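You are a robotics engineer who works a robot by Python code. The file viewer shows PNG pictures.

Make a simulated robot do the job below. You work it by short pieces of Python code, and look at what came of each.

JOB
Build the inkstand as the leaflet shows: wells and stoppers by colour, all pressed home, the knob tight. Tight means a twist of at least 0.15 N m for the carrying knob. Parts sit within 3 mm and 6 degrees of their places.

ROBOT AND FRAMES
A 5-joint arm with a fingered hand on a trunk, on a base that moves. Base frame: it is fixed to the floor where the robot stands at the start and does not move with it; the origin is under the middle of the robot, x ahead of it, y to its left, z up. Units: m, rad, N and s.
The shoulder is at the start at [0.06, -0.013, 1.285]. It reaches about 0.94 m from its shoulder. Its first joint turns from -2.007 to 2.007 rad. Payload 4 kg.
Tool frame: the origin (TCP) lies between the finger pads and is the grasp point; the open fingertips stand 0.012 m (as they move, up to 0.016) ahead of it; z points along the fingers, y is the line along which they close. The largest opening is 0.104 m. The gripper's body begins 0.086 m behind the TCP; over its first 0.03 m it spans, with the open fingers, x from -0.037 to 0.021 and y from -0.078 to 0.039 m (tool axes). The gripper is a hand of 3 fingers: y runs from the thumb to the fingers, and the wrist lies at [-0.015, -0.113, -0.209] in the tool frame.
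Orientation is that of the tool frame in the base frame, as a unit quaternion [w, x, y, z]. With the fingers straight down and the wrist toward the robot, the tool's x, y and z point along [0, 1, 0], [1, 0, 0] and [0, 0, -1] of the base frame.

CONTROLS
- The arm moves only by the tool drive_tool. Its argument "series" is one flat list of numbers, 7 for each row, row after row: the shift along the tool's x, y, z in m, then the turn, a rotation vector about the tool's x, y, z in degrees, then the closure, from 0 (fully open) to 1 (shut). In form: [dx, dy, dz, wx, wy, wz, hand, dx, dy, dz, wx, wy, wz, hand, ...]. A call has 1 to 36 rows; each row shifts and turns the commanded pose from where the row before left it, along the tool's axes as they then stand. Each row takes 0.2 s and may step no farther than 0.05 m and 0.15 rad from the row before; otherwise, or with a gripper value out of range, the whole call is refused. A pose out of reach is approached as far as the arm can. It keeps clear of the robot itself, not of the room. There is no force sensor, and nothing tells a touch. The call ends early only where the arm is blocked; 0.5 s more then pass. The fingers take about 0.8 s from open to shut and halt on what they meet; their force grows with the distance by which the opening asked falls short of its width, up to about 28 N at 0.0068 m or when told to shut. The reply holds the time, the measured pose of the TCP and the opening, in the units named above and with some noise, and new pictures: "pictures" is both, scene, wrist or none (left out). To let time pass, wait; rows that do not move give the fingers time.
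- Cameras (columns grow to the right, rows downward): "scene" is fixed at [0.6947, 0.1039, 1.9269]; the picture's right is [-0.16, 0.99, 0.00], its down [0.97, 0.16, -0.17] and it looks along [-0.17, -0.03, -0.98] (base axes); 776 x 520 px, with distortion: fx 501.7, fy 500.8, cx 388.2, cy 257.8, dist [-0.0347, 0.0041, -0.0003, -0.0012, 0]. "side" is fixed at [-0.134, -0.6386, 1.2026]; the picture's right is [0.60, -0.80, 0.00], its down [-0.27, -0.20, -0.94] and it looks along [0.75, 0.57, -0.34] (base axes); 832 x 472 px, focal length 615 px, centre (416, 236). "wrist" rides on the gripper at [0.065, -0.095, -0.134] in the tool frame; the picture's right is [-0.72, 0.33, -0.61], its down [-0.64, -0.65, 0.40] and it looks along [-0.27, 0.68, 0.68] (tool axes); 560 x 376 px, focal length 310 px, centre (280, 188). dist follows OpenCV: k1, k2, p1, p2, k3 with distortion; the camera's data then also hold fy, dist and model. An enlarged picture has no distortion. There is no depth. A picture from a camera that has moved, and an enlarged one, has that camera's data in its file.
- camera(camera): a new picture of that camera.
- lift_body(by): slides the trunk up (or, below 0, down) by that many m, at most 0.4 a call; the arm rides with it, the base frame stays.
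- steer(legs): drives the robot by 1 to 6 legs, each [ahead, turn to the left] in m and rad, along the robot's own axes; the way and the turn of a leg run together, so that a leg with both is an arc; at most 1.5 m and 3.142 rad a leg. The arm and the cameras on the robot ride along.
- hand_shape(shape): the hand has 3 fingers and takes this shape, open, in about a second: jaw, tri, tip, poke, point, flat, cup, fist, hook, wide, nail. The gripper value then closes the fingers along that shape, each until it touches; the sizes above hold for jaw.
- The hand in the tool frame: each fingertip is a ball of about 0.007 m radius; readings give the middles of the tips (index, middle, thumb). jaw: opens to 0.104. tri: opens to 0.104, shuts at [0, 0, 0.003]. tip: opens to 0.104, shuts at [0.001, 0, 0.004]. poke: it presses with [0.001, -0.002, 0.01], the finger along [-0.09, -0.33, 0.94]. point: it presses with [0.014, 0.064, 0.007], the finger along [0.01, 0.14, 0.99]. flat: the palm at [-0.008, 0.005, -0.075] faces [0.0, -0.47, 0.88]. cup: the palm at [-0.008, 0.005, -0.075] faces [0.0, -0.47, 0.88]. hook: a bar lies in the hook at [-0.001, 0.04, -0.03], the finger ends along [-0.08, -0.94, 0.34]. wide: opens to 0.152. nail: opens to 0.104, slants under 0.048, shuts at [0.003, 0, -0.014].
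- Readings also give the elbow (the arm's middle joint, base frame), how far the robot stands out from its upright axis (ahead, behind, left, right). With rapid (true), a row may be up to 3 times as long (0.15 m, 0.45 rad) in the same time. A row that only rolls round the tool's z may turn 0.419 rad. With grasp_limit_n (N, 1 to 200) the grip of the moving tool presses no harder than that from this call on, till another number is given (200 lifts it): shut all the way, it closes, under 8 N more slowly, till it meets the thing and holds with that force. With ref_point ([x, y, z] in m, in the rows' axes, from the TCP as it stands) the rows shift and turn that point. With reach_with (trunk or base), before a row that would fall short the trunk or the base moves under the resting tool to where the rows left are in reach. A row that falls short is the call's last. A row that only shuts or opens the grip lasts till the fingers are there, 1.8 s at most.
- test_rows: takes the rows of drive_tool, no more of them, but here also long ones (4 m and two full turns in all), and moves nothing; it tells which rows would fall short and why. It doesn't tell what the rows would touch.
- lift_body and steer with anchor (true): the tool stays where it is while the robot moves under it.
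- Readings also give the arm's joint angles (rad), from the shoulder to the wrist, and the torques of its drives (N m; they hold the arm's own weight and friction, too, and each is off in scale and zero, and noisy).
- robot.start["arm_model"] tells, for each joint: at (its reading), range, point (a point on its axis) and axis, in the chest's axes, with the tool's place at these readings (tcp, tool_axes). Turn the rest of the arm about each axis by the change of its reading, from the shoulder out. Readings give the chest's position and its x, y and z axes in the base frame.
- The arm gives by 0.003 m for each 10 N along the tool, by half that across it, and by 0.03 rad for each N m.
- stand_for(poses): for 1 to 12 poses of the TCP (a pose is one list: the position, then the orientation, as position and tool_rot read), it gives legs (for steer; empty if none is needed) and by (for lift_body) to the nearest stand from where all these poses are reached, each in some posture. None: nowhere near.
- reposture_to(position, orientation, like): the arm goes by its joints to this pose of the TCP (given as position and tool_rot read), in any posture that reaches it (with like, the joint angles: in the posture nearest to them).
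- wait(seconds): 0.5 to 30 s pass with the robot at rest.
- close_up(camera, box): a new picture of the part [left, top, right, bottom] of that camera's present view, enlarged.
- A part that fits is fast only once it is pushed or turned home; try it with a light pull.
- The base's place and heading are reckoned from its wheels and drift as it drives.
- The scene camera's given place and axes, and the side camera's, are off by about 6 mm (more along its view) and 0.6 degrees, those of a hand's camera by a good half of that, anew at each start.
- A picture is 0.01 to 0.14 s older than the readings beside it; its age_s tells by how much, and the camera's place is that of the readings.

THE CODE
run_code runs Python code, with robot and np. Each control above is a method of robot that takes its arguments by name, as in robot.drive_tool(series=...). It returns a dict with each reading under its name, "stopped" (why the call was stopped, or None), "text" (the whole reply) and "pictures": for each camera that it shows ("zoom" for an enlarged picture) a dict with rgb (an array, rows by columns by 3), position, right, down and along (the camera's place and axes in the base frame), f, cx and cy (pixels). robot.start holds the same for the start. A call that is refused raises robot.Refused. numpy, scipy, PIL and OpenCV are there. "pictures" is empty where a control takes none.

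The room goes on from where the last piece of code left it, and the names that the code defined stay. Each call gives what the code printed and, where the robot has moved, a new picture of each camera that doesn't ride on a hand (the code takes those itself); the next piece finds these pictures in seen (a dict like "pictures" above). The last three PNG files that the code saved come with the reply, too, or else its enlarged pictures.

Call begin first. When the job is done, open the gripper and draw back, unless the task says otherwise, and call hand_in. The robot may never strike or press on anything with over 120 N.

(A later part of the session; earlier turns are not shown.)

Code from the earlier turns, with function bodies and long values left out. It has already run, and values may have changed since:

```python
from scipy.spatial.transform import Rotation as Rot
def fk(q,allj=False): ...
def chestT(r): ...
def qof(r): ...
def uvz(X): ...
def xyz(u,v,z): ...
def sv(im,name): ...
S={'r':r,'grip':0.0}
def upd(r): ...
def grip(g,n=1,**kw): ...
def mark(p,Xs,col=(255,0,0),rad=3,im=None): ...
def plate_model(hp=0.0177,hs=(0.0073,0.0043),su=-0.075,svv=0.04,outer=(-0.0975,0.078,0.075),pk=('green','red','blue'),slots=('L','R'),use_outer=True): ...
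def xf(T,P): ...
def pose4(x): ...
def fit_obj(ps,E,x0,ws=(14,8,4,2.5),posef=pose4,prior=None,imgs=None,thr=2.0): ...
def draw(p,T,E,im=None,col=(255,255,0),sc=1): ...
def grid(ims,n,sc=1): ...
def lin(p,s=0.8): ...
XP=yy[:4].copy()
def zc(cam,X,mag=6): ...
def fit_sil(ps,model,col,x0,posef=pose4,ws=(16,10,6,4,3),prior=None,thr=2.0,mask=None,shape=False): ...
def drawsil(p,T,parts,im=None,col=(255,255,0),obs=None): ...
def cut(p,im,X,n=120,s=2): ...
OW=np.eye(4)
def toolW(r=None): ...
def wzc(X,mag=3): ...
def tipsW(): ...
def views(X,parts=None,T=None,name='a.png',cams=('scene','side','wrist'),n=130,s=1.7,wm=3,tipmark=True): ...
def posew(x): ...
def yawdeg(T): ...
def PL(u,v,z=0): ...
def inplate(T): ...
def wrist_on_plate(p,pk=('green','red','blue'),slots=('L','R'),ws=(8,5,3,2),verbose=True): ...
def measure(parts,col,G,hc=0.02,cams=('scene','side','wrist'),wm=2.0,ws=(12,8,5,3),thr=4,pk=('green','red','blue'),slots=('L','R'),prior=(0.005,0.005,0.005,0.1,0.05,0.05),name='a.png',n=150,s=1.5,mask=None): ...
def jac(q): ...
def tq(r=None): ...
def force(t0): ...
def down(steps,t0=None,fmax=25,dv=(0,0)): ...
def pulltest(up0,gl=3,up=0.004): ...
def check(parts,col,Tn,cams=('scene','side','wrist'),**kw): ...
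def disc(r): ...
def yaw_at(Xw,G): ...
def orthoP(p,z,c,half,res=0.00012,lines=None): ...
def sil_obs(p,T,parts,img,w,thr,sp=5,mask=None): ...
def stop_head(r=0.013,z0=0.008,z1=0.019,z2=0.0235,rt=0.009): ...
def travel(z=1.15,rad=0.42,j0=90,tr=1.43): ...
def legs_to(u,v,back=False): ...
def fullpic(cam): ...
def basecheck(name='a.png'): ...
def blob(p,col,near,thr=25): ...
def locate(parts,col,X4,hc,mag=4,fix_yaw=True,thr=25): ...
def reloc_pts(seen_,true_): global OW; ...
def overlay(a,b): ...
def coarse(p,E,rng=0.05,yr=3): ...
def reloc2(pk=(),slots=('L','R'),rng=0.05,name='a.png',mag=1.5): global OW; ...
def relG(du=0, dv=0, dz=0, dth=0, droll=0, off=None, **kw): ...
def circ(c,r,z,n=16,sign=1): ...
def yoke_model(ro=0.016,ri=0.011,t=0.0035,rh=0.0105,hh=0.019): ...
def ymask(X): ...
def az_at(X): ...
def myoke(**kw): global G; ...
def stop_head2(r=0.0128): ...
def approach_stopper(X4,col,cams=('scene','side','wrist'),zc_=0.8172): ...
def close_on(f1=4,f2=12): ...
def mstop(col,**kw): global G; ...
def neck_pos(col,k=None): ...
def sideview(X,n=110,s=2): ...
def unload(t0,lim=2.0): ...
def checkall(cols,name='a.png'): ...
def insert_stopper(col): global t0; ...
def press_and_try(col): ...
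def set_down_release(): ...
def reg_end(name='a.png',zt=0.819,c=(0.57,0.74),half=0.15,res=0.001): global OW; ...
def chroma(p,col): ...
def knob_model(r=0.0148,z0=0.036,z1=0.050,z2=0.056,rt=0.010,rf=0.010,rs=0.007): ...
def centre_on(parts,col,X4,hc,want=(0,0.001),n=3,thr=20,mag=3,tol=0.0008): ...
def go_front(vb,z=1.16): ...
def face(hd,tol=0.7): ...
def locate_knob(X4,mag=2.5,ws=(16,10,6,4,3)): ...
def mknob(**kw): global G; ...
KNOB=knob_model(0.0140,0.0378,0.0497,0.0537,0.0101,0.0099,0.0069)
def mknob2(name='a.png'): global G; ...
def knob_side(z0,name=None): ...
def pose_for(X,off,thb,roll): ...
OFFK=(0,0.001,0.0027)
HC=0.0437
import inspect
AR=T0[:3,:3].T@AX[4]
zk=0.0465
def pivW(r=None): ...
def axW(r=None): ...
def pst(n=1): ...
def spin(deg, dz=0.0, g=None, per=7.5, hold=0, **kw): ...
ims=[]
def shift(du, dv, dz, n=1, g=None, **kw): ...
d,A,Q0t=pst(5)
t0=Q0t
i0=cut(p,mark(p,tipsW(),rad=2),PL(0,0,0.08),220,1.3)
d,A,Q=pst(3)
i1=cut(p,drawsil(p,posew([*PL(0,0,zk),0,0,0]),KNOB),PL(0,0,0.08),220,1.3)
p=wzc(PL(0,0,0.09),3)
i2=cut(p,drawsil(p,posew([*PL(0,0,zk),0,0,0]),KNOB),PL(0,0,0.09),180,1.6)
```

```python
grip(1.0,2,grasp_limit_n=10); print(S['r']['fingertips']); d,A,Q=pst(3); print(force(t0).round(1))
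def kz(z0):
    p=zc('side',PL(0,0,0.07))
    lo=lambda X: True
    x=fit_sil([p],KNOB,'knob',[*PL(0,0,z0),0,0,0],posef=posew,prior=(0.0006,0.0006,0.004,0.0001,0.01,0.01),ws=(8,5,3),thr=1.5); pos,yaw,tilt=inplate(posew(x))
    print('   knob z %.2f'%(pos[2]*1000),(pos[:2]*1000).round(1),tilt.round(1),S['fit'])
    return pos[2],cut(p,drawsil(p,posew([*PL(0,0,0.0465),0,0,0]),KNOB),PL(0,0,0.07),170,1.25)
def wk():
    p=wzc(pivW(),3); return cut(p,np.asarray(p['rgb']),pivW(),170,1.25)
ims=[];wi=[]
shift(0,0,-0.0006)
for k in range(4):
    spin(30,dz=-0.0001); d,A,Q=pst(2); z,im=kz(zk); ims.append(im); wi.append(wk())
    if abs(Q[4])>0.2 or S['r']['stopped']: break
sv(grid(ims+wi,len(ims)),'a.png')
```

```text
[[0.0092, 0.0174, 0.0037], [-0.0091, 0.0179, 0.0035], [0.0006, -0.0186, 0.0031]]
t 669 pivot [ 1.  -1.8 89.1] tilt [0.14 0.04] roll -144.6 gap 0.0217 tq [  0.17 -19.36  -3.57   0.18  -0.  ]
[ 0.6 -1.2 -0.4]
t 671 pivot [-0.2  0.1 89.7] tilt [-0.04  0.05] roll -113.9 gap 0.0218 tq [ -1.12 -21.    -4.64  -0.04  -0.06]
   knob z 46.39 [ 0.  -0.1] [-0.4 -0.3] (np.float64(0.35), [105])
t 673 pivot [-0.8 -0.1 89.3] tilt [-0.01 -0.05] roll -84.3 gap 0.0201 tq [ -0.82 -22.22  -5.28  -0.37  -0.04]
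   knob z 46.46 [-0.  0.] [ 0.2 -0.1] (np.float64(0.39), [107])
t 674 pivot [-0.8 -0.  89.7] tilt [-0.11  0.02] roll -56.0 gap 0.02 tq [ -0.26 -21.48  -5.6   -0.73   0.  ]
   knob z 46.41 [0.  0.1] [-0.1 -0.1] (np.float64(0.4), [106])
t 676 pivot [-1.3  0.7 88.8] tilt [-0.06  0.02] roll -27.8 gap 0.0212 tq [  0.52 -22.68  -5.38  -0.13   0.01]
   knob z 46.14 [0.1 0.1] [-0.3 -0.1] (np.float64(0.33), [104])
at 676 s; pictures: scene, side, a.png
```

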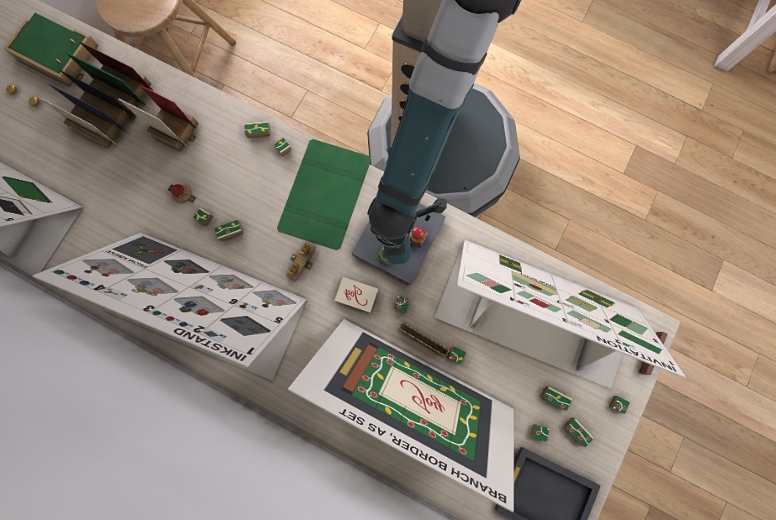

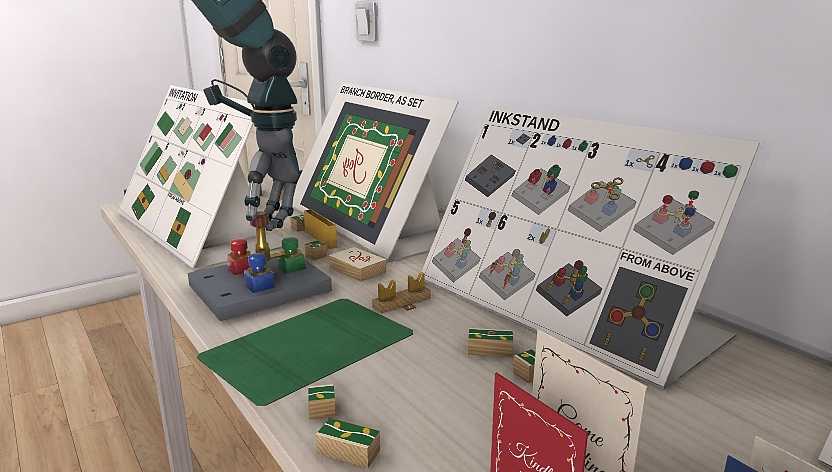

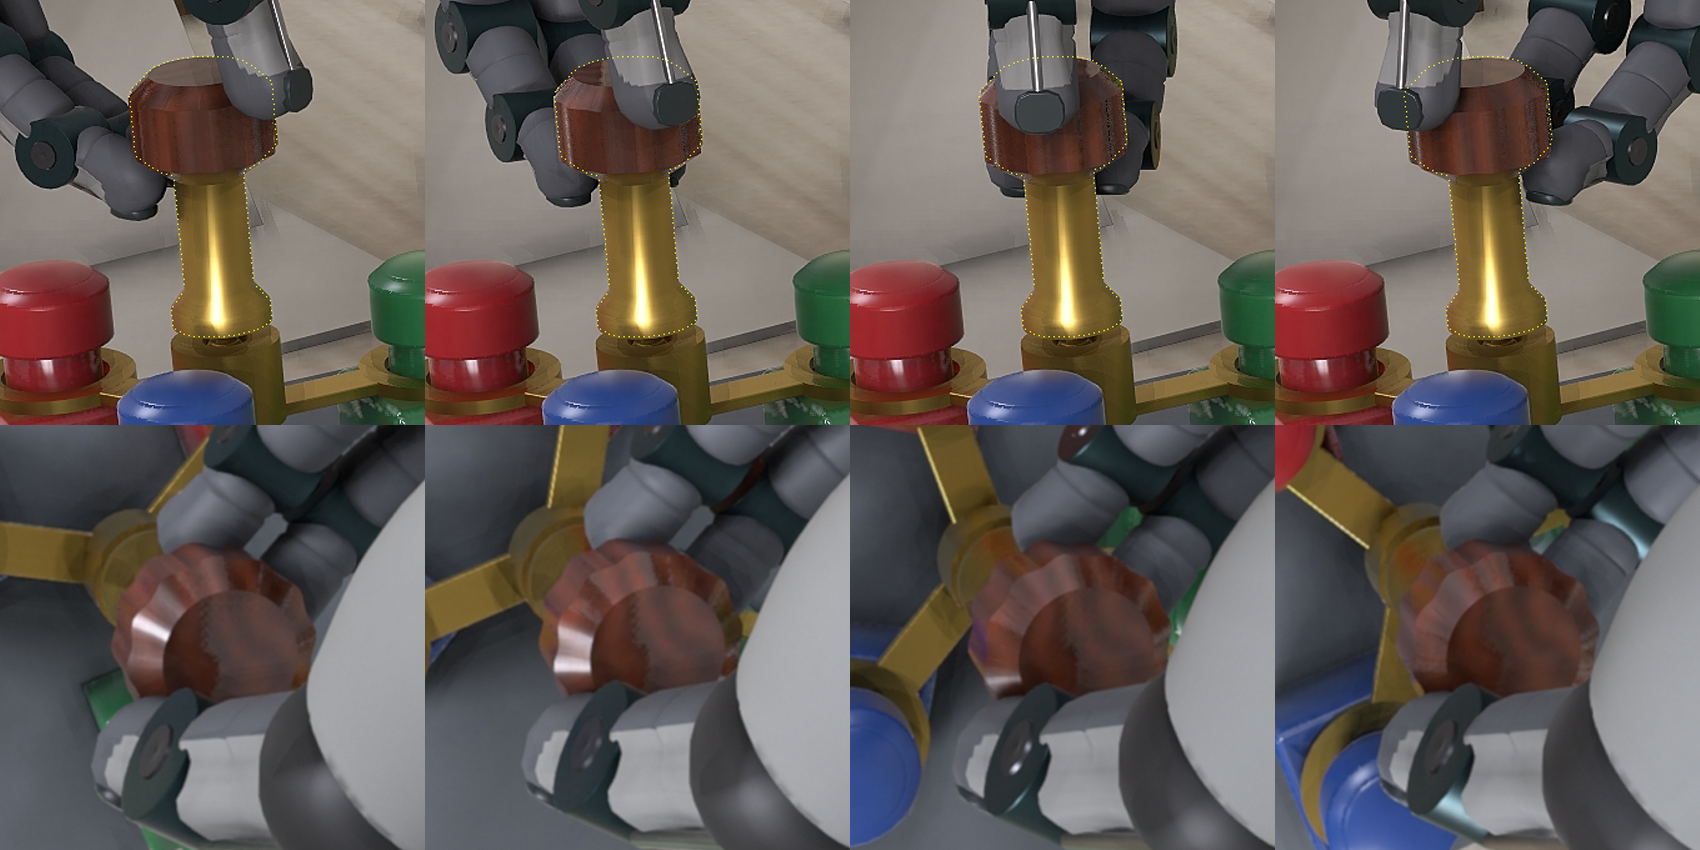

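```python
ims=[];wi=[]
for k in range(6):
    spin(29,dz=-0.00015); d,A,Q=pst(2); z,im=kz(zk); zk=z; ims.append(im); wi.append(wk())
    if abs(Q[4])>0.2 or S['r']['stopped']: break
sv(grid(ims+wi,len(ims),0.7),'a.png')
```

```text
t 677 pivot [-1.   1.1 88.8] tilt [-0.17  0.02] roll -0.8 gap 0.0212 tq [  1.24 -23.14  -6.12  -0.29  -0.02]
   knob z 46.01 [0.1 0.1] [-0.1  0. ] (np.float64(0.35), [111])
t 679 pivot [-0.9  1.4 88.5] tilt [-0.03 -0.02] roll 26.8 gap 0.0212 tq [  1.8  -20.1   -3.69   0.34  -0.14]
   knob z 45.96 [0.1 0.1] [-0.2 -0.3] (np.float64(0.24), [100])
t 680 pivot [-0.9  0.6 89.3] tilt [-0.2   0.08] roll 54.8 gap 0.021 tq [  3.26 -19.66  -3.39   0.26  -0.06]
   knob z 45.84 [0.  0.1] [-0.1 -0.2] (np.float64(0.27), [110])
t 682 pivot [-0.5  0.7 89.5] tilt [ 0.1  -0.04] roll 84.0 gap 0.021 tq [  2.2  -19.96  -3.28   0.52  -0.1 ]
   knob z 45.76 [0.  0.1] [-0.1 -0.2] (np.float64(0.27), [86])
t 683 pivot [-0.   0.4 89.5] tilt [ 0.37 -0.02] roll 114.0 gap 0.021 tq [  1.41 -19.57  -2.89   0.5   -0.02]
   knob z 45.80 [-0.2 -0. ] [ 0.8 -0.6] (np.float64(0.54), [65])
t 684 pivot [-0.1  0.2 89.5] tilt [ 0.42 -0.1 ] roll 144.9 gap 0.021 tq [  0.48 -18.78  -2.05   0.95  -0.08]
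   knob z 45.58 [0.1 0.1] [-0.1  0. ] (np.float64(0.31), [106])
at 685 s; pictures: scene, side, a.png
```

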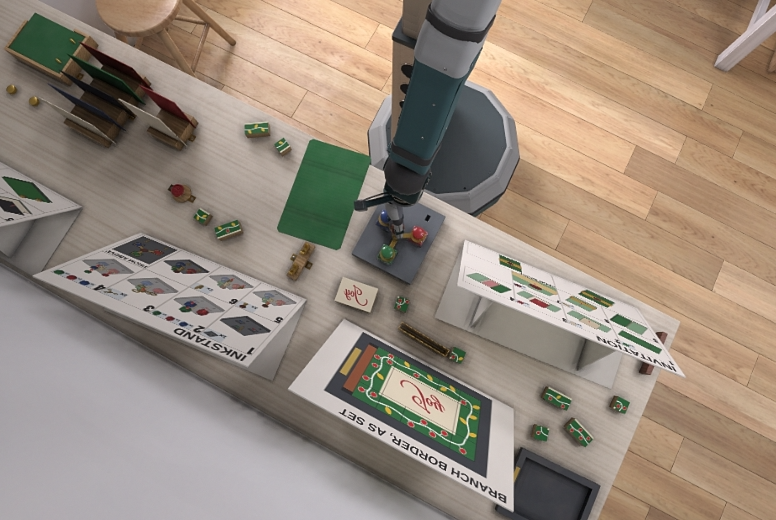

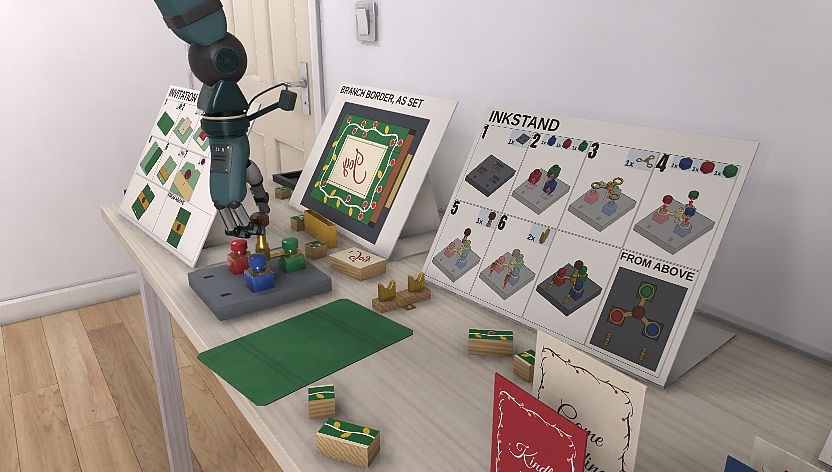

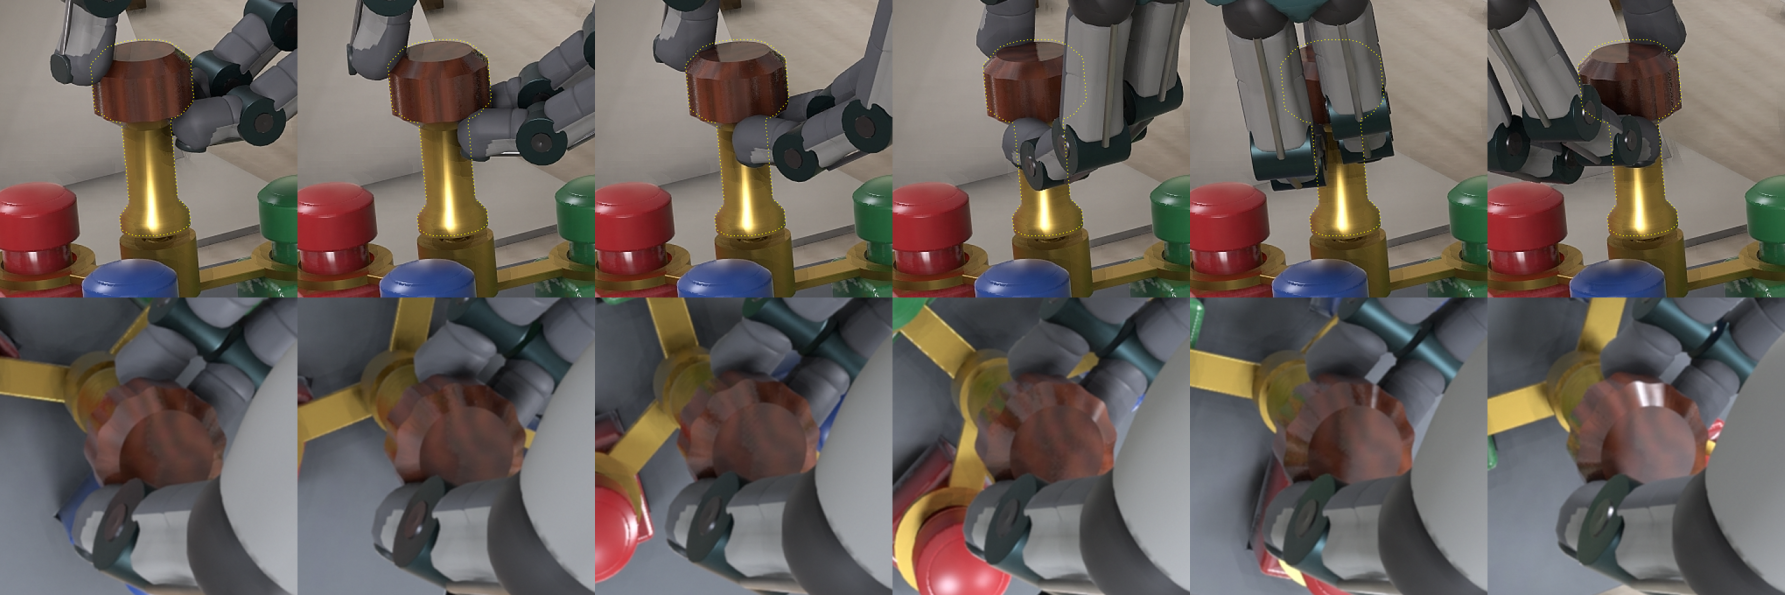

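```python
def rewind(deg=294,up=0.004):
    grip(0.5,3); shift(0,0,up); spin(-deg,per=8.3); 
    d,A,Q=pst(3)
    return d,A,Q
def seat(d,f=10,gain=0.5):
    shift(-gain*d[0]/1000,-gain*d[1]/1000,(zk+HC-0.0008)-d[2]/1000,n=2); d,A,t0=pst(3)
    grip(1.0,1,grasp_limit_n=3); grip(1.0,2,grasp_limit_n=f); print(S['r']['fingertips']); d,A,Q=pst(2); print('  F',force(t0).round(1)); return t0
def stroke(n=6,deg=49,lim=0.25):
    global zk
    ims=[];wi=[]
    for k in range(n):
        spin(deg,dz=-0.001*deg/360); d,A,Q=pst(2); z,im=kz(zk); 
        if S['fit'][1][0]>90: zk=z
        ims.append(im); wi.append(wk())
        if abs(Q[4])>lim or S['r']['stopped']: print('torque/stop'); break
    sv(grid(ims+wi,len(ims),0.7),'a.png')
d,A,Q=rewind(); z,im=kz(zk); zk=z
t0=seat(d)
stroke()
```

```text
t 695 pivot [-0.  -0.7 92.9] tilt [ 0.25 -0.01] roll -144.6 gap 0.0515 tq [  0.8  -19.35  -3.89   0.09  -0.01]
   knob z 45.60 [0.1 0.2] [-0.1 -0.2] (np.float64(0.28), [116])
t 696 pivot [-1.  -0.5 90.1] tilt [0.27 0.  ] roll -144.5 gap 0.0515 tq [  0.86 -19.28  -3.79   0.09  -0.03]
[[0.009, 0.0182, 0.003], [-0.0087, 0.0171, 0.0038], [0.0003, -0.0206, 0.0025]]
t 699 pivot [ 0.4  2.1 89.2] tilt [0.25 0.08] roll -144.5 gap 0.0209 tq [  0.78 -19.9   -3.58   0.09  -0.02]
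  F [ 0.4 -0.2 -1. ]
t 701 pivot [ 0.3  0.3 88.6] tilt [0.06 0.  ] roll -95.1 gap 0.0217 tq [  1.09 -19.42  -2.74   0.66   0.07]
   knob z 45.55 [-0.1 -0.1] [-0.1 -0.2] (np.float64(0.38), [104])
t 703 pivot [ 1.3  0.1 88.6] tilt [-0.21 -0.07] roll -48.2 gap 0.0209 tq [ -0.02 -19.77  -2.47   1.04   0.14]
   knob z 45.47 [-0.  -0.1] [-0.2 -0.2] (np.float64(0.37), [111])
t 705 pivot [-0.1 -1.9 89.2] tilt [-0.2   0.04] roll -2.5 gap 0.0207 tq [ -1.34 -19.87  -3.06   0.94   0.08]
   knob z 45.17 [-0.   0.1] [ 0. -0.] (np.float64(0.36), [112])
t 707 pivot [-0.5 -0.8 89.2] tilt [-0.07  0.06] roll 44.0 gap 0.0213 tq [ -0.84 -21.55  -4.7    0.06   0.03]
   knob z 45.08 [-0.   0.1] [ 0.2 -0.3] (np.float64(0.32), [110])
t 710 pivot [-0.2  0.6 87.7] tilt [0.02 0.07] roll 92.8 gap 0.022 tq [ -0.41 -20.9   -4.65   0.02  -0.08]
   knob z 44.61 [-0.1 -0.1] [-0.1 -0.2] (np.float64(0.55), [82])
t 712 pivot [-0.4  0.  90.7] tilt [ 0.   -0.04] roll 144.8 gap 0.021 tq [  0.4  -21.98  -5.36  -0.65  -0.05]
   knob z 44.80 [-0.  0.] [-0.  -0.4] (np.float64(0.4), [107])
at 712 s; pictures: scene, side, a.png
```

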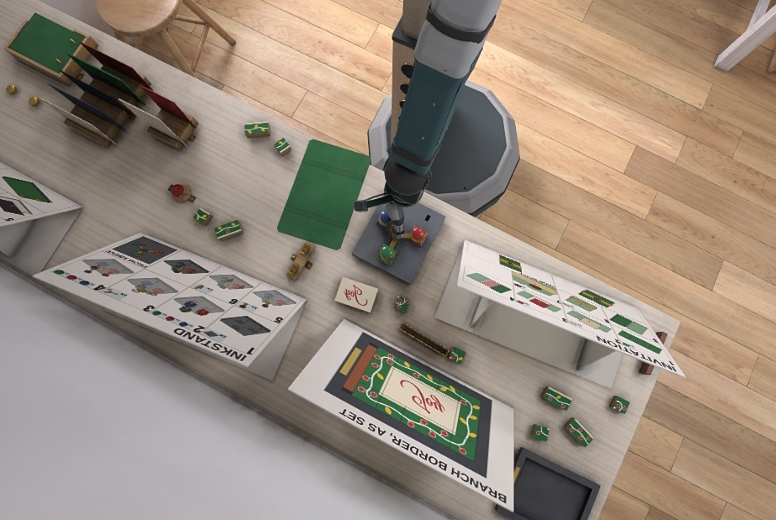

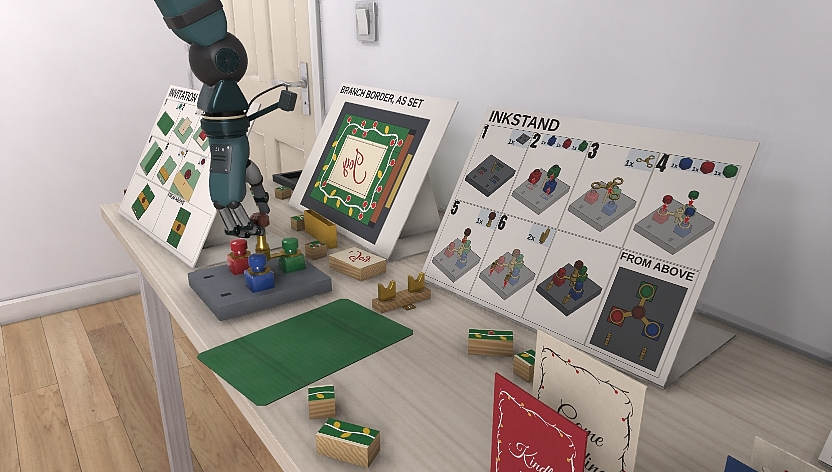

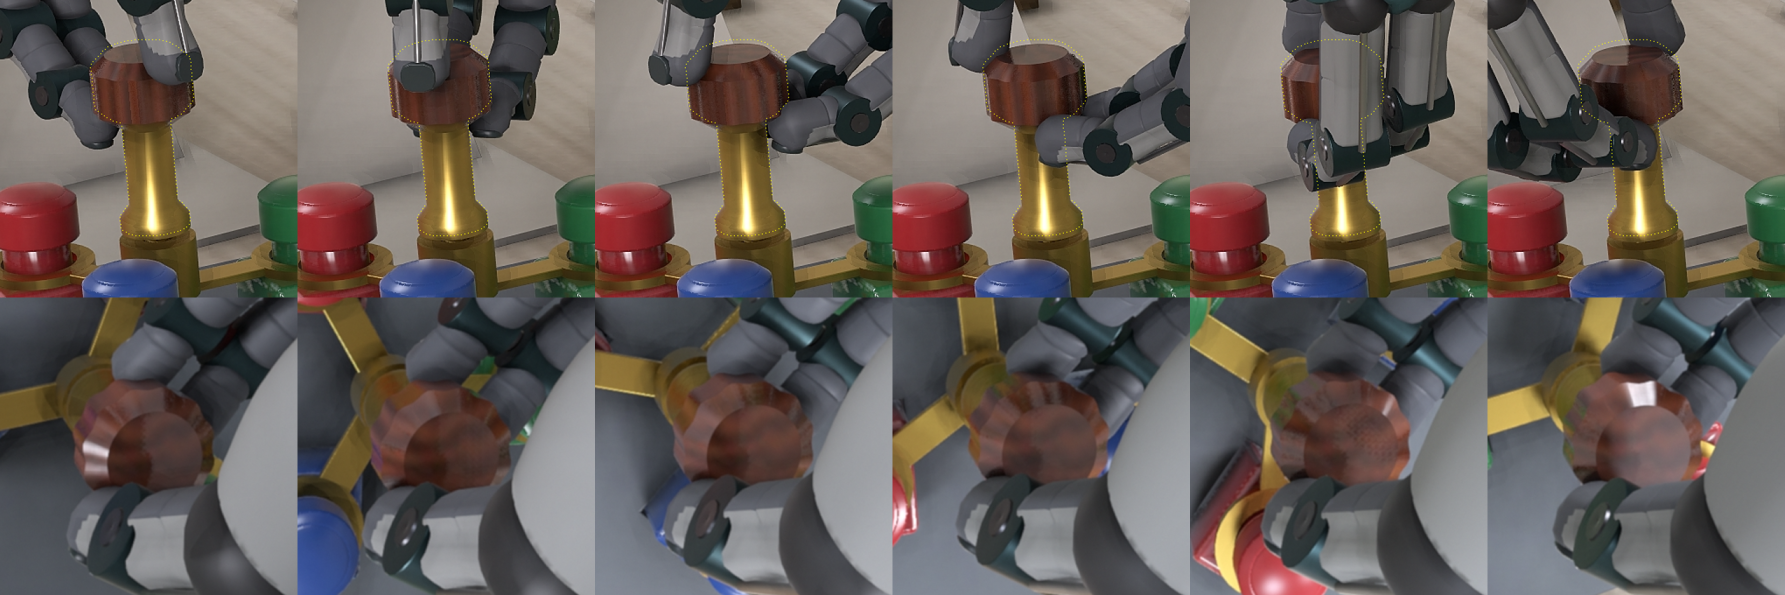

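```python
EPL=plate_model(pk=(),outer=(-0.098,0.078,0.075))
def plate_chk(name=None,ws=(6,4,3)):
    ps=[zc('side',PL(-0.01,0,0),4.5),zc('scene',PL(-0.01,0,0),5)]
    x,e,n,obs=fit_obj(ps,EPL,XP,ws=ws,imgs=[lin(p) for p in ps],thr=1.5,prior=[0.02,0.02,0.0005,0.1])
    print('   plate',(uvz(x[:3]-XP[:3])*1000).round(1),'yaw %.2f'%np.degrees(x[3]-XP[3]),'res %.2f'%e,n)
    if name: sv(grid([draw(p,pose4(x),EPL) for p in ps],2),name)
    return x
plate_chk('b.png')
d,A,Q=rewind(); z,im=kz(zk); zk=z
t0=seat(d)
stroke(); plate_chk()
```

```text
   plate [ 0.1  0.4 -0.1] yaw 0.10 res 0.37 159
t 722 pivot [-2.   0.3 93.5] tilt [0.1  0.07] roll -144.6 gap 0.0524 tq [  0.8  -19.29  -3.71   0.14   0.01]
   knob z 44.80 [-0.   0.1] [ 0.1 -0.4] (np.float64(0.32), [121])
t 724 pivot [ 0.5  0.7 86.7] tilt [-0.03  0.04] roll -144.6 gap 0.0524 tq [  0.77 -19.55  -3.78   0.05  -0.01]
[[0.0093, 0.017, 0.0034], [-0.0097, 0.0164, 0.0051], [0.0, -0.0197, 0.0036]]
t 727 pivot [ 0.7  0.6 86.4] tilt [ 0.08 -0.01] roll -144.6 gap 0.0199 tq [  0.9  -19.92  -3.94   0.05  -0.04]
  F [ 0.1  0.  -0.4]
t 729 pivot [-0.4 -0.1 86.9] tilt [-0.02  0.04] roll -95.3 gap 0.0206 tq [  0.94 -20.6   -3.56   0.7    0.04]
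   knob z 44.77 [0.  0.1] [-0.1 -0.1] (np.float64(0.4), [102])
t 731 pivot [-0.6  0.1 86.7] tilt [-0.25  0.09] roll -48.3 gap 0.0198 tq [ -1.56 -21.71  -4.16   0.37   0.18]
   knob z 44.66 [0.1 0.3] [-0.  -0.1] (np.float64(0.42), [107])
t 733 pivot [ 0.1 -0.6 86.2] tilt [-0.45  0.05] roll -2.8 gap 0.02 tq [ -2.27 -22.46  -5.12  -0.06   0.2 ]
   knob z 44.42 [-0.  0.] [-0.1 -0.2] (np.float64(0.39), [110])
t 735 pivot [-1.2 -0.3 86.3] tilt [-0.21 -0.02] roll 43.9 gap 0.02 tq [ -0.08 -23.2   -6.34  -0.64   0.11]
   knob z 44.33 [-0.1 -0.1] [-0.1 -0.6] (np.float64(0.34), [107])
t 738 pivot [-1.1  0.4 86.8] tilt [-0.15  0.11] roll 92.9 gap 0.0197 tq [ -0.07 -23.18  -6.46  -0.97   0.06]
   knob z 44.25 [-0.   0.1] [ 0.1 -0.4] (np.float64(0.46), [74])
t 740 pivot [-0.6  0.5 86.8] tilt [0.25 0.04] roll 144.5 gap 0.0193 tq [  0.37 -22.16  -5.43  -0.64  -0.05]
   knob z 43.96 [-0.1  0. ] [ 0.2 -0.5] (np.float64(0.37), [100])
   plate [ 0.1  0.5 -0.1] yaw 0.10 res 0.35 159
at 740 s; pictures: scene, side, b.png, a.png
```

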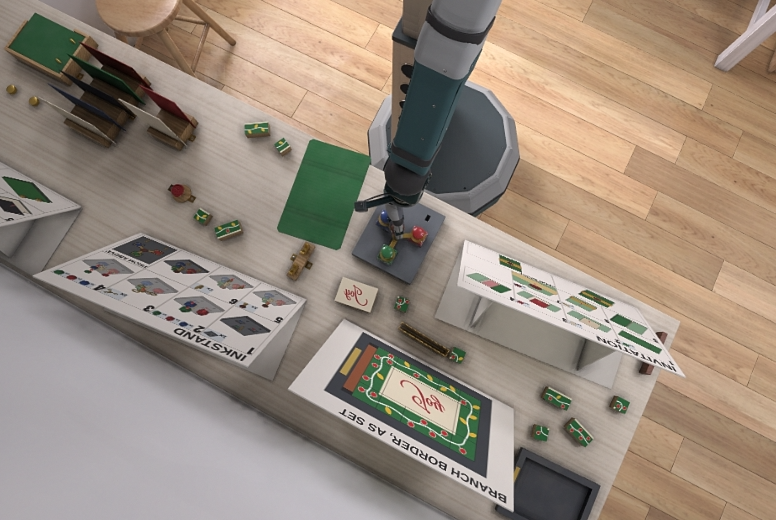

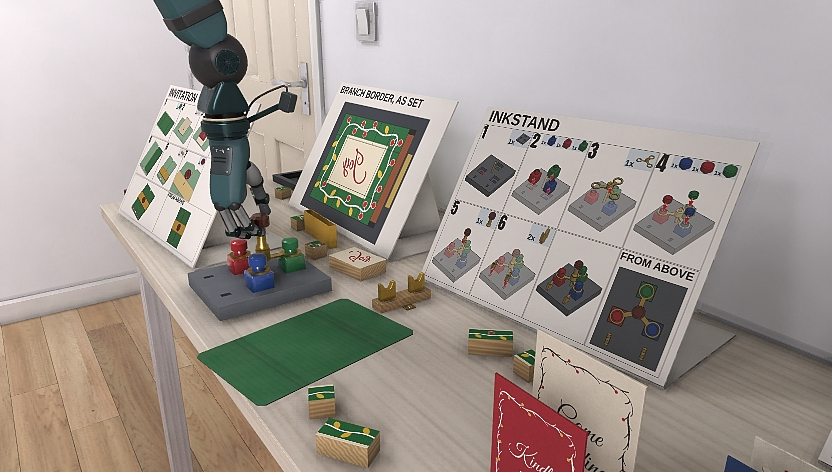

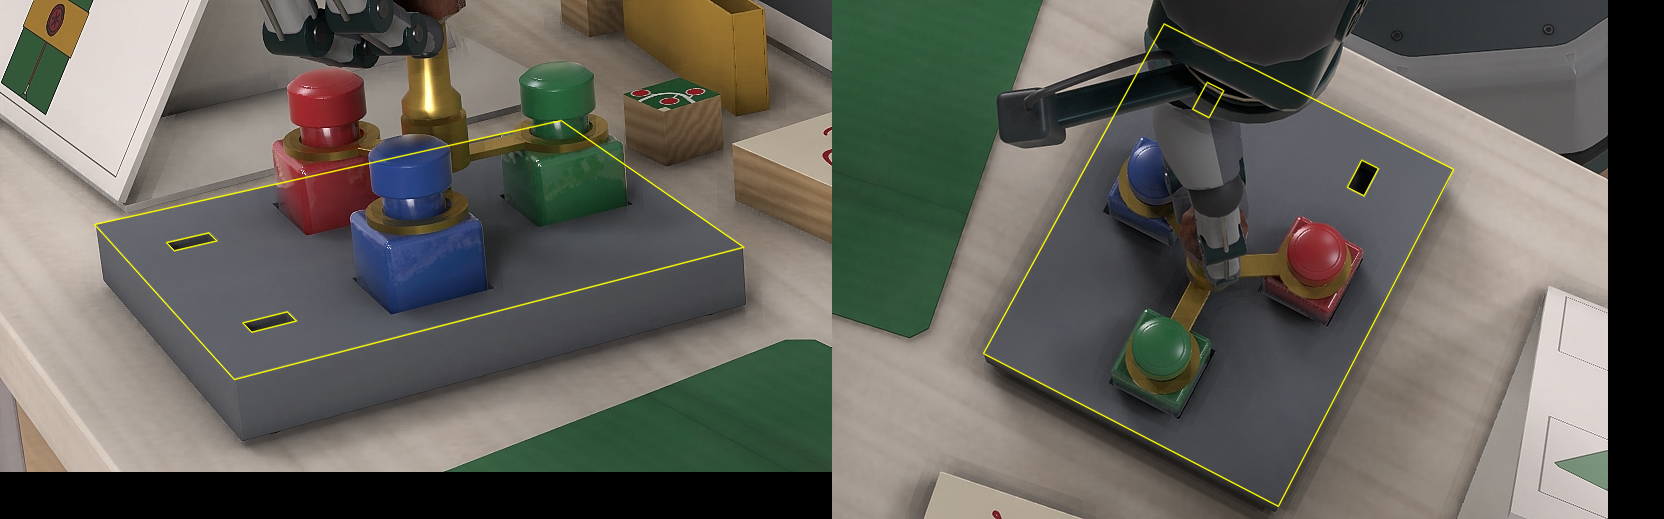

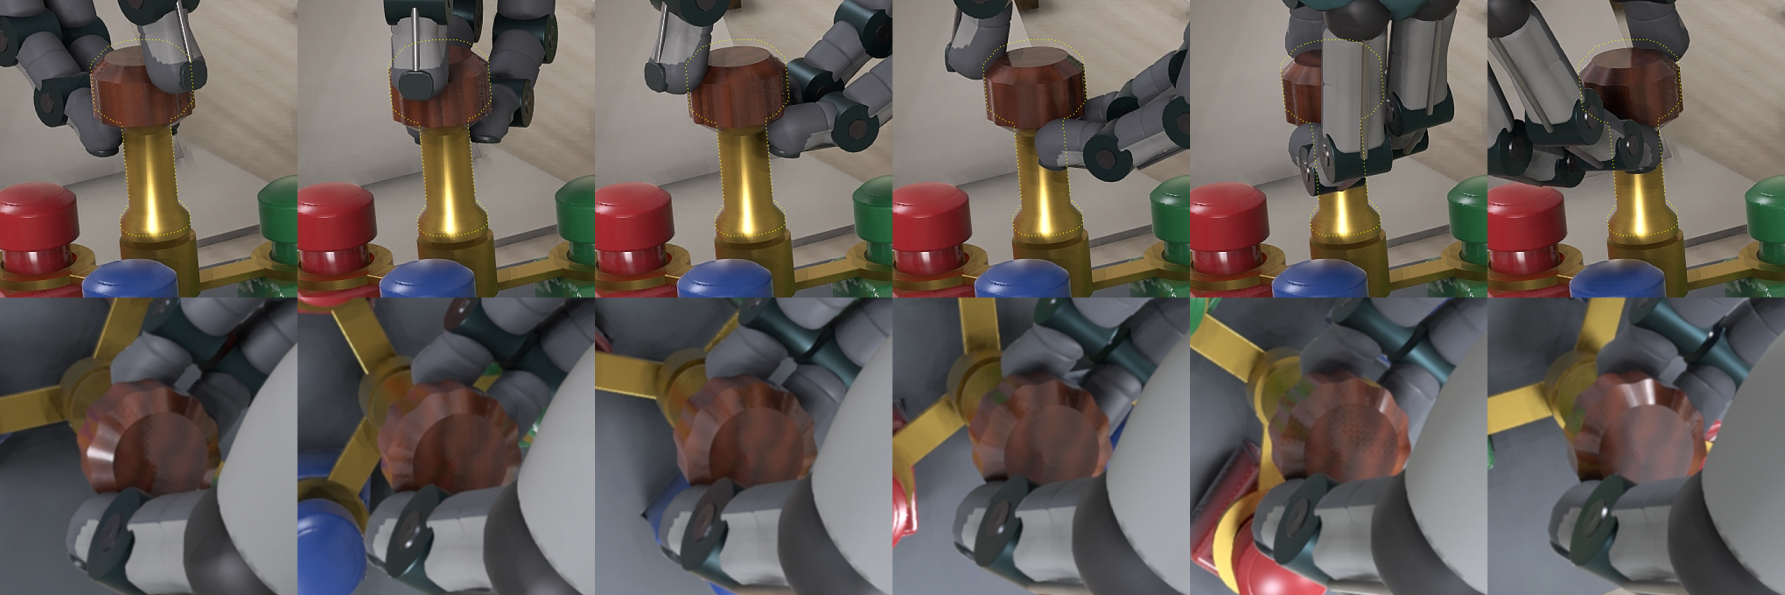

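```python
BASE=[]
grip(0.5,3); shift(0,0,0.004)
d,A,Q=pst(4); BASE.append((qof(S['r'])[4],Q))
DD=[d]
for k in range(6):
    spin(-49,per=8.3); d,A,Q=pst(4); BASE.append((qof(S['r'])[4],Q)); DD.append(d)
print('mean pivot',np.mean(DD,0))
Bm=lambda r: np.array([1,np.cos(r),np.sin(r)])
BC=np.linalg.lstsq(np.array([Bm(r) for r,_ in BASE]),np.array([q for _,q in BASE]),rcond=None)[0]
print(np.array([q-Bm(r)@BC for r,q in BASE]).round(2))
def wrench(Q):
    q=qof(S['r']); dq=Q-Bm(q[4])@BC
    C=OW@chestT(S['r']); Ta=C@fk(q); pa=xf(Ta,np.array(OFFK))[0]; J=np.zeros((6,5))
    for i in range(5):
        e=np.zeros(5); e[i]=1e-5; Tb=C@fk(q+e)
        J[:3,i]=uvz(xf(Tb,np.array(OFFK))[0]-pa)/1e-5; J[3:,i]=uvz(Rot.from_matrix(Tb[:3,:3]@Ta[:3,:3].T).as_rotvec())/1e-5
    w=1/np.array([0.15,0.3,0.15,0.05,0.015]); pr=1/np.array([20,20,20,0.08,0.08,5])
    W=np.linalg.lstsq(np.vstack([J.T*w[:,None],np.diag(pr)]),np.concatenate([dq*w,np.zeros(6)]),rcond=None)[0]
    print('   hand pushes F',W[:3].round(1),'twist cw %.3f'%(-W[5]))
    return W
z,im=kz(zk); zk=z
dm=np.mean(DD,0)
t0=seat(np.array([dm[0]+0.4,dm[1],dm[2]]),gain=0.0)
def stroke(n=6,deg=49,lim=0.14):
    global zk
    ims=[];wi=[]
    for k in range(n):
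        spin(deg,dz=-0.001*deg/360); d,A,Q=pst(3); W=wrench(Q); z,im=kz(zk); 
        if S['fit'][1][0]>90: zk=z
        ims.append(im); wi.append(wk()); x=plate_chk()
        if -W[5]>lim or S['r']['stopped'] or abs(x[3]-XP[3])>0.02: print('torque/stop'); break
    sv(grid(ims+wi,len(ims),0.7 if len(ims)>4 else 1),'a.png')
stroke()
```

```text
t 743 pivot [ 0.5  0.3 91.2] tilt [ 0.21 -0.03] roll 144.4 gap 0.0525 tq [  0.9  -18.96  -3.56  -0.01  -0.02]
t 745 pivot [-0.4  0.2 92.3] tilt [-0.09  0.08] roll 92.7 gap 0.0525 tq [  0.74 -19.95  -3.88  -0.12   0.01]
t 748 pivot [ 0.2  0.1 91.2] tilt [-0.26 -0.06] roll 44.0 gap 0.0525 tq [  0.92 -20.7   -4.37  -0.12   0.01]
t 750 pivot [ 1.   0.6 92.8] tilt [-0.23 -0.02] roll -2.7 gap 0.0525 tq [  0.82 -20.96  -4.77  -0.01  -0.  ]
t 753 pivot [ 0.8  0.5 91.2] tilt [-0.14 -0.02] roll -48.6 gap 0.0525 tq [  0.96 -20.72  -4.82   0.06   0.01]
t 755 pivot [-0.7  0.8 92.9] tilt [0.09 0.02] roll -95.3 gap 0.0525 tq [  0.8  -20.07  -4.33   0.13   0.01]
t 758 pivot [ 0.5  0.5 92. ] tilt [ 0.06 -0.04] roll -145.0 gap 0.0525 tq [  0.87 -19.28  -3.82   0.11   0.01]
mean pivot [ 0.2752  0.4267 91.9489]
[[ 0.06  0.15 -0.03  0.02 -0.02]
 [-0.1  -0.11 -0.01 -0.01  0.01]
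 [ 0.07 -0.04  0.04 -0.01  0.01]
 [-0.05  0.07  0.01  0.02 -0.01]
 [ 0.08  0.04 -0.06 -0.01  0.  ]
 [-0.08 -0.05  0.05 -0.    0.  ]
 [ 0.01 -0.06  0.01 -0.    0.01]]
   knob z 44.04 [-0.   0.1] [-0.1 -0.5] (np.float64(0.49), [123])
t 759 pivot [ 0.4  0.7 86.2] tilt [ 0.05 -0.08] roll -145.0 gap 0.0525 tq [  0.84 -19.57  -3.71   0.05  -0.02]
[[0.0091, 0.0174, 0.0041], [-0.0088, 0.0165, 0.0039], [0.0, -0.0196, 0.0031]]
t 763 pivot [ 0.6  0.6 86.3] tilt [0.11 0.02] roll -145.0 gap 0.0215 tq [  0.87 -19.08  -3.38   0.22  -0.01]
  F [ 1.  -0.1 -0.2]
t 765 pivot [ 2.2 -0.2 86.9] tilt [-0.01 -0.02] roll -95.4 gap 0.0192 tq [ -0.16 -20.46  -4.54   0.24   0.01]
   hand pushes F [-0.4  1.9  1.3] twist cw -0.026
   knob z 44.07 [0.  0.3] [ 0.1 -0.1] (np.float64(0.41), [98])
   plate [ 0.2  0.7 -0.2] yaw 0.03 res 0.39 145
t 768 pivot [-0.1 -0.4 86.1] tilt [-0.06  0.01] roll -48.7 gap 0.0215 tq [ -0.8  -21.6   -4.79   0.04   0.13]
   hand pushes F [-0.1  3.1  0.9] twist cw 0.013
   knob z 43.94 [0.  0.3] [ 0.2 -0.2] (np.float64(0.4), [104])
   plate [ 0.1  0.7 -0.2] yaw 0.12 res 0.35 150
t 770 pivot [ 0.2 -1.8 85.5] tilt [-0.2  -0.03] roll -3.2 gap 0.0218 tq [ -1.35 -22.9   -5.51  -0.23   0.18]
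   hand pushes F [1.  4.2 2.1] twist cw 0.002
   knob z 43.61 [0.1 0.3] [-0.2  0. ] (np.float64(0.36), [106])
   plate [ 0.1  0.  -0. ] yaw 0.00 res 0.21 143
t 773 pivot [-1.1 -0.7 85.7] tilt [-0.08 -0.02] roll 43.8 gap 0.0218 tq [ -2.35 -23.25  -6.47  -0.8    0.17]
   hand pushes F [3.4 5.9 2.4] twist cw -0.035
   knob z 43.42 [0.1 0.3] [ 0.  -0.4] (np.float64(0.36), [100])
   plate [ 0.1  0.1 -0. ] yaw 0.04 res 0.22 151
t 775 pivot [-0.3 -0.2 85.5] tilt [-0.32  0.05] roll 92.6 gap 0.0219 tq [  0.44 -22.18  -6.33  -1.     0.11]
   hand pushes F [3.8 0.7 1.7] twist cw -0.008
   knob z 42.12 [-0.  -0.1] [ 1.4 -0.6] (np.float64(0.64), [75])
   plate [ 0.1  0.2 -0.1] yaw 0.05 res 0.21 151
t 778 pivot [ 1.  -0.1 85.7] tilt [ 0.17 -0.04] roll 144.4 gap 0.0212 tq [  0.71 -21.6   -5.18  -0.47  -0.04]
   hand pushes F [1.4 0.2 3.8] twist cw -0.041
   knob z 43.14 [-0.  0.] [ 0.1 -0.3] (np.float64(0.35), [110])
   plate [ 0.1  0.5 -0.1] yaw 0.09 res 0.33 158
at 778 s; pictures: scene, side, a.png
```

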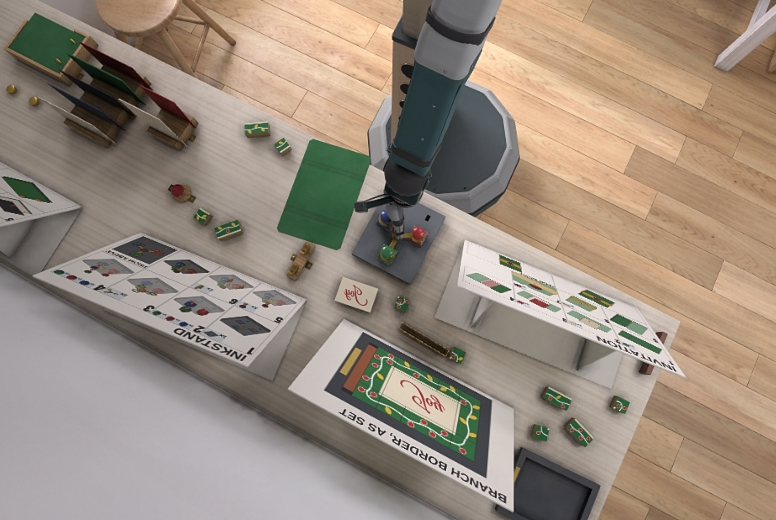

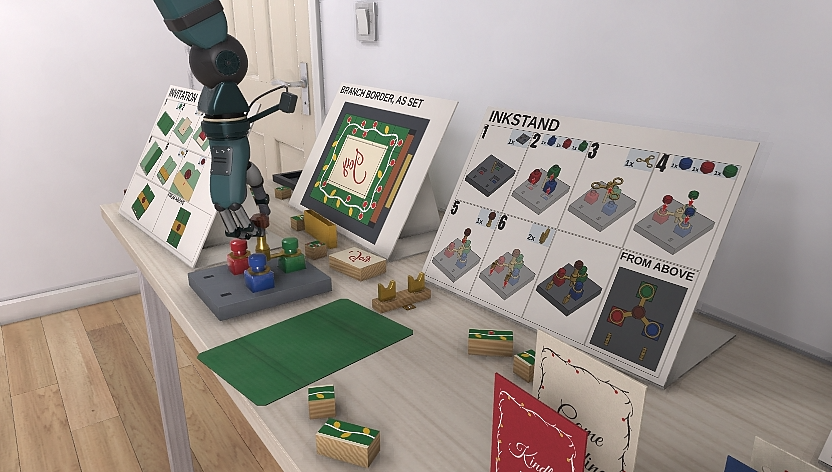

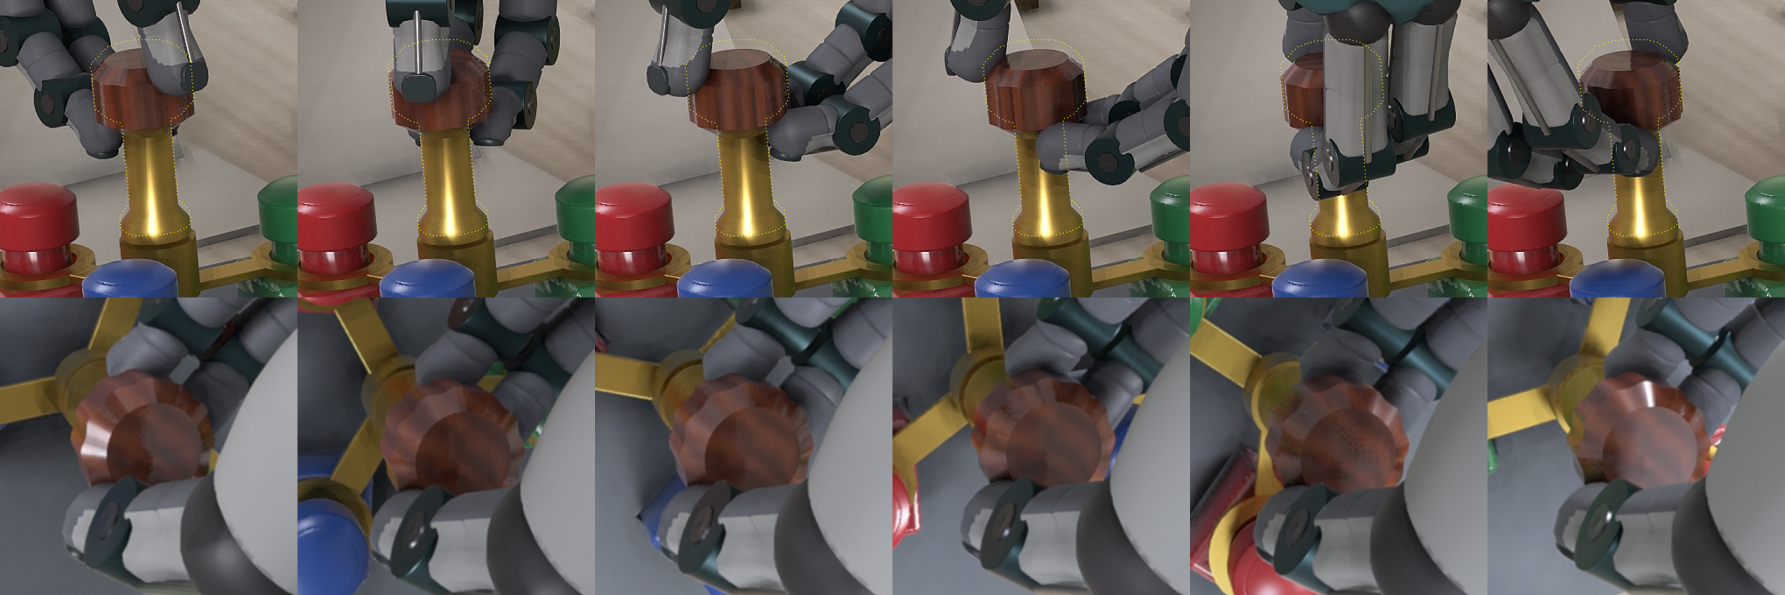

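```python
d,A,Q=rewind(); z,im=kz(zk); zk=z
shift(-0.0003,-0.0005,-0.0045,n=2); d,A,t0=pst(3)
grip(1.0,1,grasp_limit_n=3); grip(1.0,2,grasp_limit_n=12); print(S['r']['fingertips']); d,A,Q=pst(2); wrench(Q)
stroke(12,24.5,lim=0.1)
```

```text
t 788 pivot [ 0.4 -0.2 90.8] tilt [-0.02  0.  ] roll -145.2 gap 0.0521 tq [  0.98 -19.19  -3.88   0.11   0.01]
   knob z 43.26 [-0.  0.] [-0.2 -0.4] (np.float64(0.3), [110])
t 789 pivot [ 0.4 -0.1 84.9] tilt [-0.02  0.  ] roll -145.3 gap 0.0521 tq [  0.86 -19.57  -3.72   0.06  -0.02]
[[0.0096, 0.0151, 0.0042], [-0.01, 0.017, 0.004], [-0.0007, -0.0206, 0.003]]
t 792 pivot [-0.1  0.3 85.1] tilt [ 0.06 -0.  ] roll -145.2 gap 0.0176 tq [  1.46 -20.49  -4.6   -0.08   0.  ]
   hand pushes F [ 0.8 -1.1  1.9] twist cw -0.003
t 795 pivot [-0.6 -0.1 84.6] tilt [0.12 0.04] roll -120.1 gap 0.018 tq [  2.1  -20.73  -3.7    0.53   0.09]
   hand pushes F [-1.8 -2.3  3.3] twist cw 0.004
   knob z 43.12 [0.  0.2] [-0.1 -0.1] (np.float64(0.26), [99])
   plate [ 0.1  0.7 -0.1] yaw 0.10 res 0.39 146
t 797 pivot [-0.3 -0.3 85.1] tilt [ 0.21 -0.06] roll -96.0 gap 0.0176 tq [  2.37 -22.22  -3.18   1.2    0.11]
   hand pushes F [-4.4 -2.9  6.9] twist cw -0.041
   knob z 43.16 [-0.   0.1] [ 0.1 -0.2] (np.float64(0.38), [92])
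   plate [ 0.1  0.8 -0.2] yaw 0.09 res 0.36 148
t 798 pivot [-0.2 -0.6 85.1] tilt [0.35 0.06] roll -72.1 gap 0.0174 tq [  1.88 -22.36  -3.39   1.22   0.05]
   hand pushes F [-4.3 -1.9  6.2] twist cw -0.043
   knob z 42.18 [-0.2 -0.2] [0.4 0.1] (np.float64(0.4), [104])
   plate [ 0.1  0.8 -0.2] yaw 0.08 res 0.35 141
t 801 pivot [ 0.7 -1.  85.6] tilt [ 0.15 -0.02] roll -48.9 gap 0.0194 tq [  0.7  -22.91  -4.39   0.78   0.05]
   hand pushes F [-2.5  0.3  5.2] twist cw -0.016
   knob z 42.94 [-0.1 -0.2] [-0.1 -0.4] (np.float64(0.59), [111])
   plate [ 0.1  0.6 -0.2] yaw 0.10 res 0.37 151
t 802 pivot [ 0.4 -0.7 86.1] tilt [-0.06  0.01] roll -25.9 gap 0.0196 tq [  0.31 -23.31  -4.13   1.     0.04]
   hand pushes F [-3.5  1.   6.1] twist cw -0.014
   knob z 42.88 [-0.1 -0.1] [-0.2 -0.4] (np.float64(0.41), [106])
   plate [ 0.1  0.1 -0. ] yaw 0.02 res 0.26 143
t 804 pivot [ 0.4 -0.4 85.3] tilt [-0.08  0.02] roll -3.0 gap 0.0181 tq [ -0.39 -22.94  -4.04   1.19   0.05]
   hand pushes F [-4.1  2.4  6.7] twist cw 0.010
   knob z 42.77 [0.  0.1] [-0.2  0.1] (np.float64(0.44), [113])
   plate [ 0.1  0.1 -0. ] yaw 0.02 res 0.21 144
t 806 pivot [-0.9 -1.2 86. ] tilt [-0.21 -0.01] roll 20.2 gap 0.0185 tq [ -0.79 -23.71  -4.63   0.83   0.02]
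   hand pushes F [-2.8  3.1  7.4] twist cw 0.008
   knob z 42.72 [-0.   0.1] [-0.  -0.2] (np.float64(0.43), [105])
   plate [0.1 0.  0. ] yaw 0.01 res 0.21 147
t 808 pivot [ 0.5 -0.8 85.3] tilt [-0.21  0.01] roll 43.1 gap 0.0182 tq [  0.17 -23.46  -4.99   0.44  -0.08]
   hand pushes F [-1.6  1.2  6.8] twist cw -0.036
   knob z 42.60 [-0.1 -0.1] [ 0.1 -0.5] (np.float64(0.52), [113])
   plate [ 0. -0.  0.] yaw 0.00 res 0.23 151
t 810 pivot [ 0.7 -0.4 85.1] tilt [-0.35 -0.03] roll 67.7 gap 0.0192 tq [ -0.02 -23.92  -6.    -0.31   0.01]
   hand pushes F [1.1 1.6 6.3] twist cw -0.025
   knob z 42.60 [-0.1 -0.3] [-0.3 -0.4] (np.float64(0.55), [105])
   plate [ 0.1  0.  -0. ] yaw -0.00 res 0.24 156
t 812 pivot [ 0.8 -0.9 85.1] tilt [-0.    0.09] roll 92.6 gap 0.0184 tq [ -0.16 -23.65  -5.81  -0.37  -0.  ]
   hand pushes F [0.9 1.9 6.8] twist cw 0.003
   knob z 42.04 [-0.1 -0.2] [-0.3 -0.1] (np.float64(0.38), [68])
   plate [ 0.1  0.1 -0. ] yaw 0.02 res 0.21 152
t 814 pivot [ 0.5 -1.4 85.1] tilt [0.32 0.1 ] roll 118.1 gap 0.0182 tq [ -0.09 -22.55  -4.55  -0.05  -0.1 ]
   hand pushes F [-0.9  1.7  6.7] twist cw -0.019
   knob z 41.95 [-0.1 -0.1] [-0.  -0.1] (np.float64(0.32), [78])
   plate [ 0.1  0.1 -0. ] yaw 0.00 res 0.26 157
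t 816 pivot [-0.   0.2 85.7] tilt [ 0.05 -0.02] roll 144.2 gap 0.0187 tq [  1.11 -23.26  -5.49  -0.64   0.02]
   hand pushes F [ 1.2 -0.5  6.4] twist cw -0.009
   knob z 42.44 [-0.1 -0.3] [-0.1 -0.3] (np.float64(0.37), [103])
   plate [ 0.1  0.2 -0.1] yaw 0.01 res 0.27 163
at 816 s; pictures: scene, side
```

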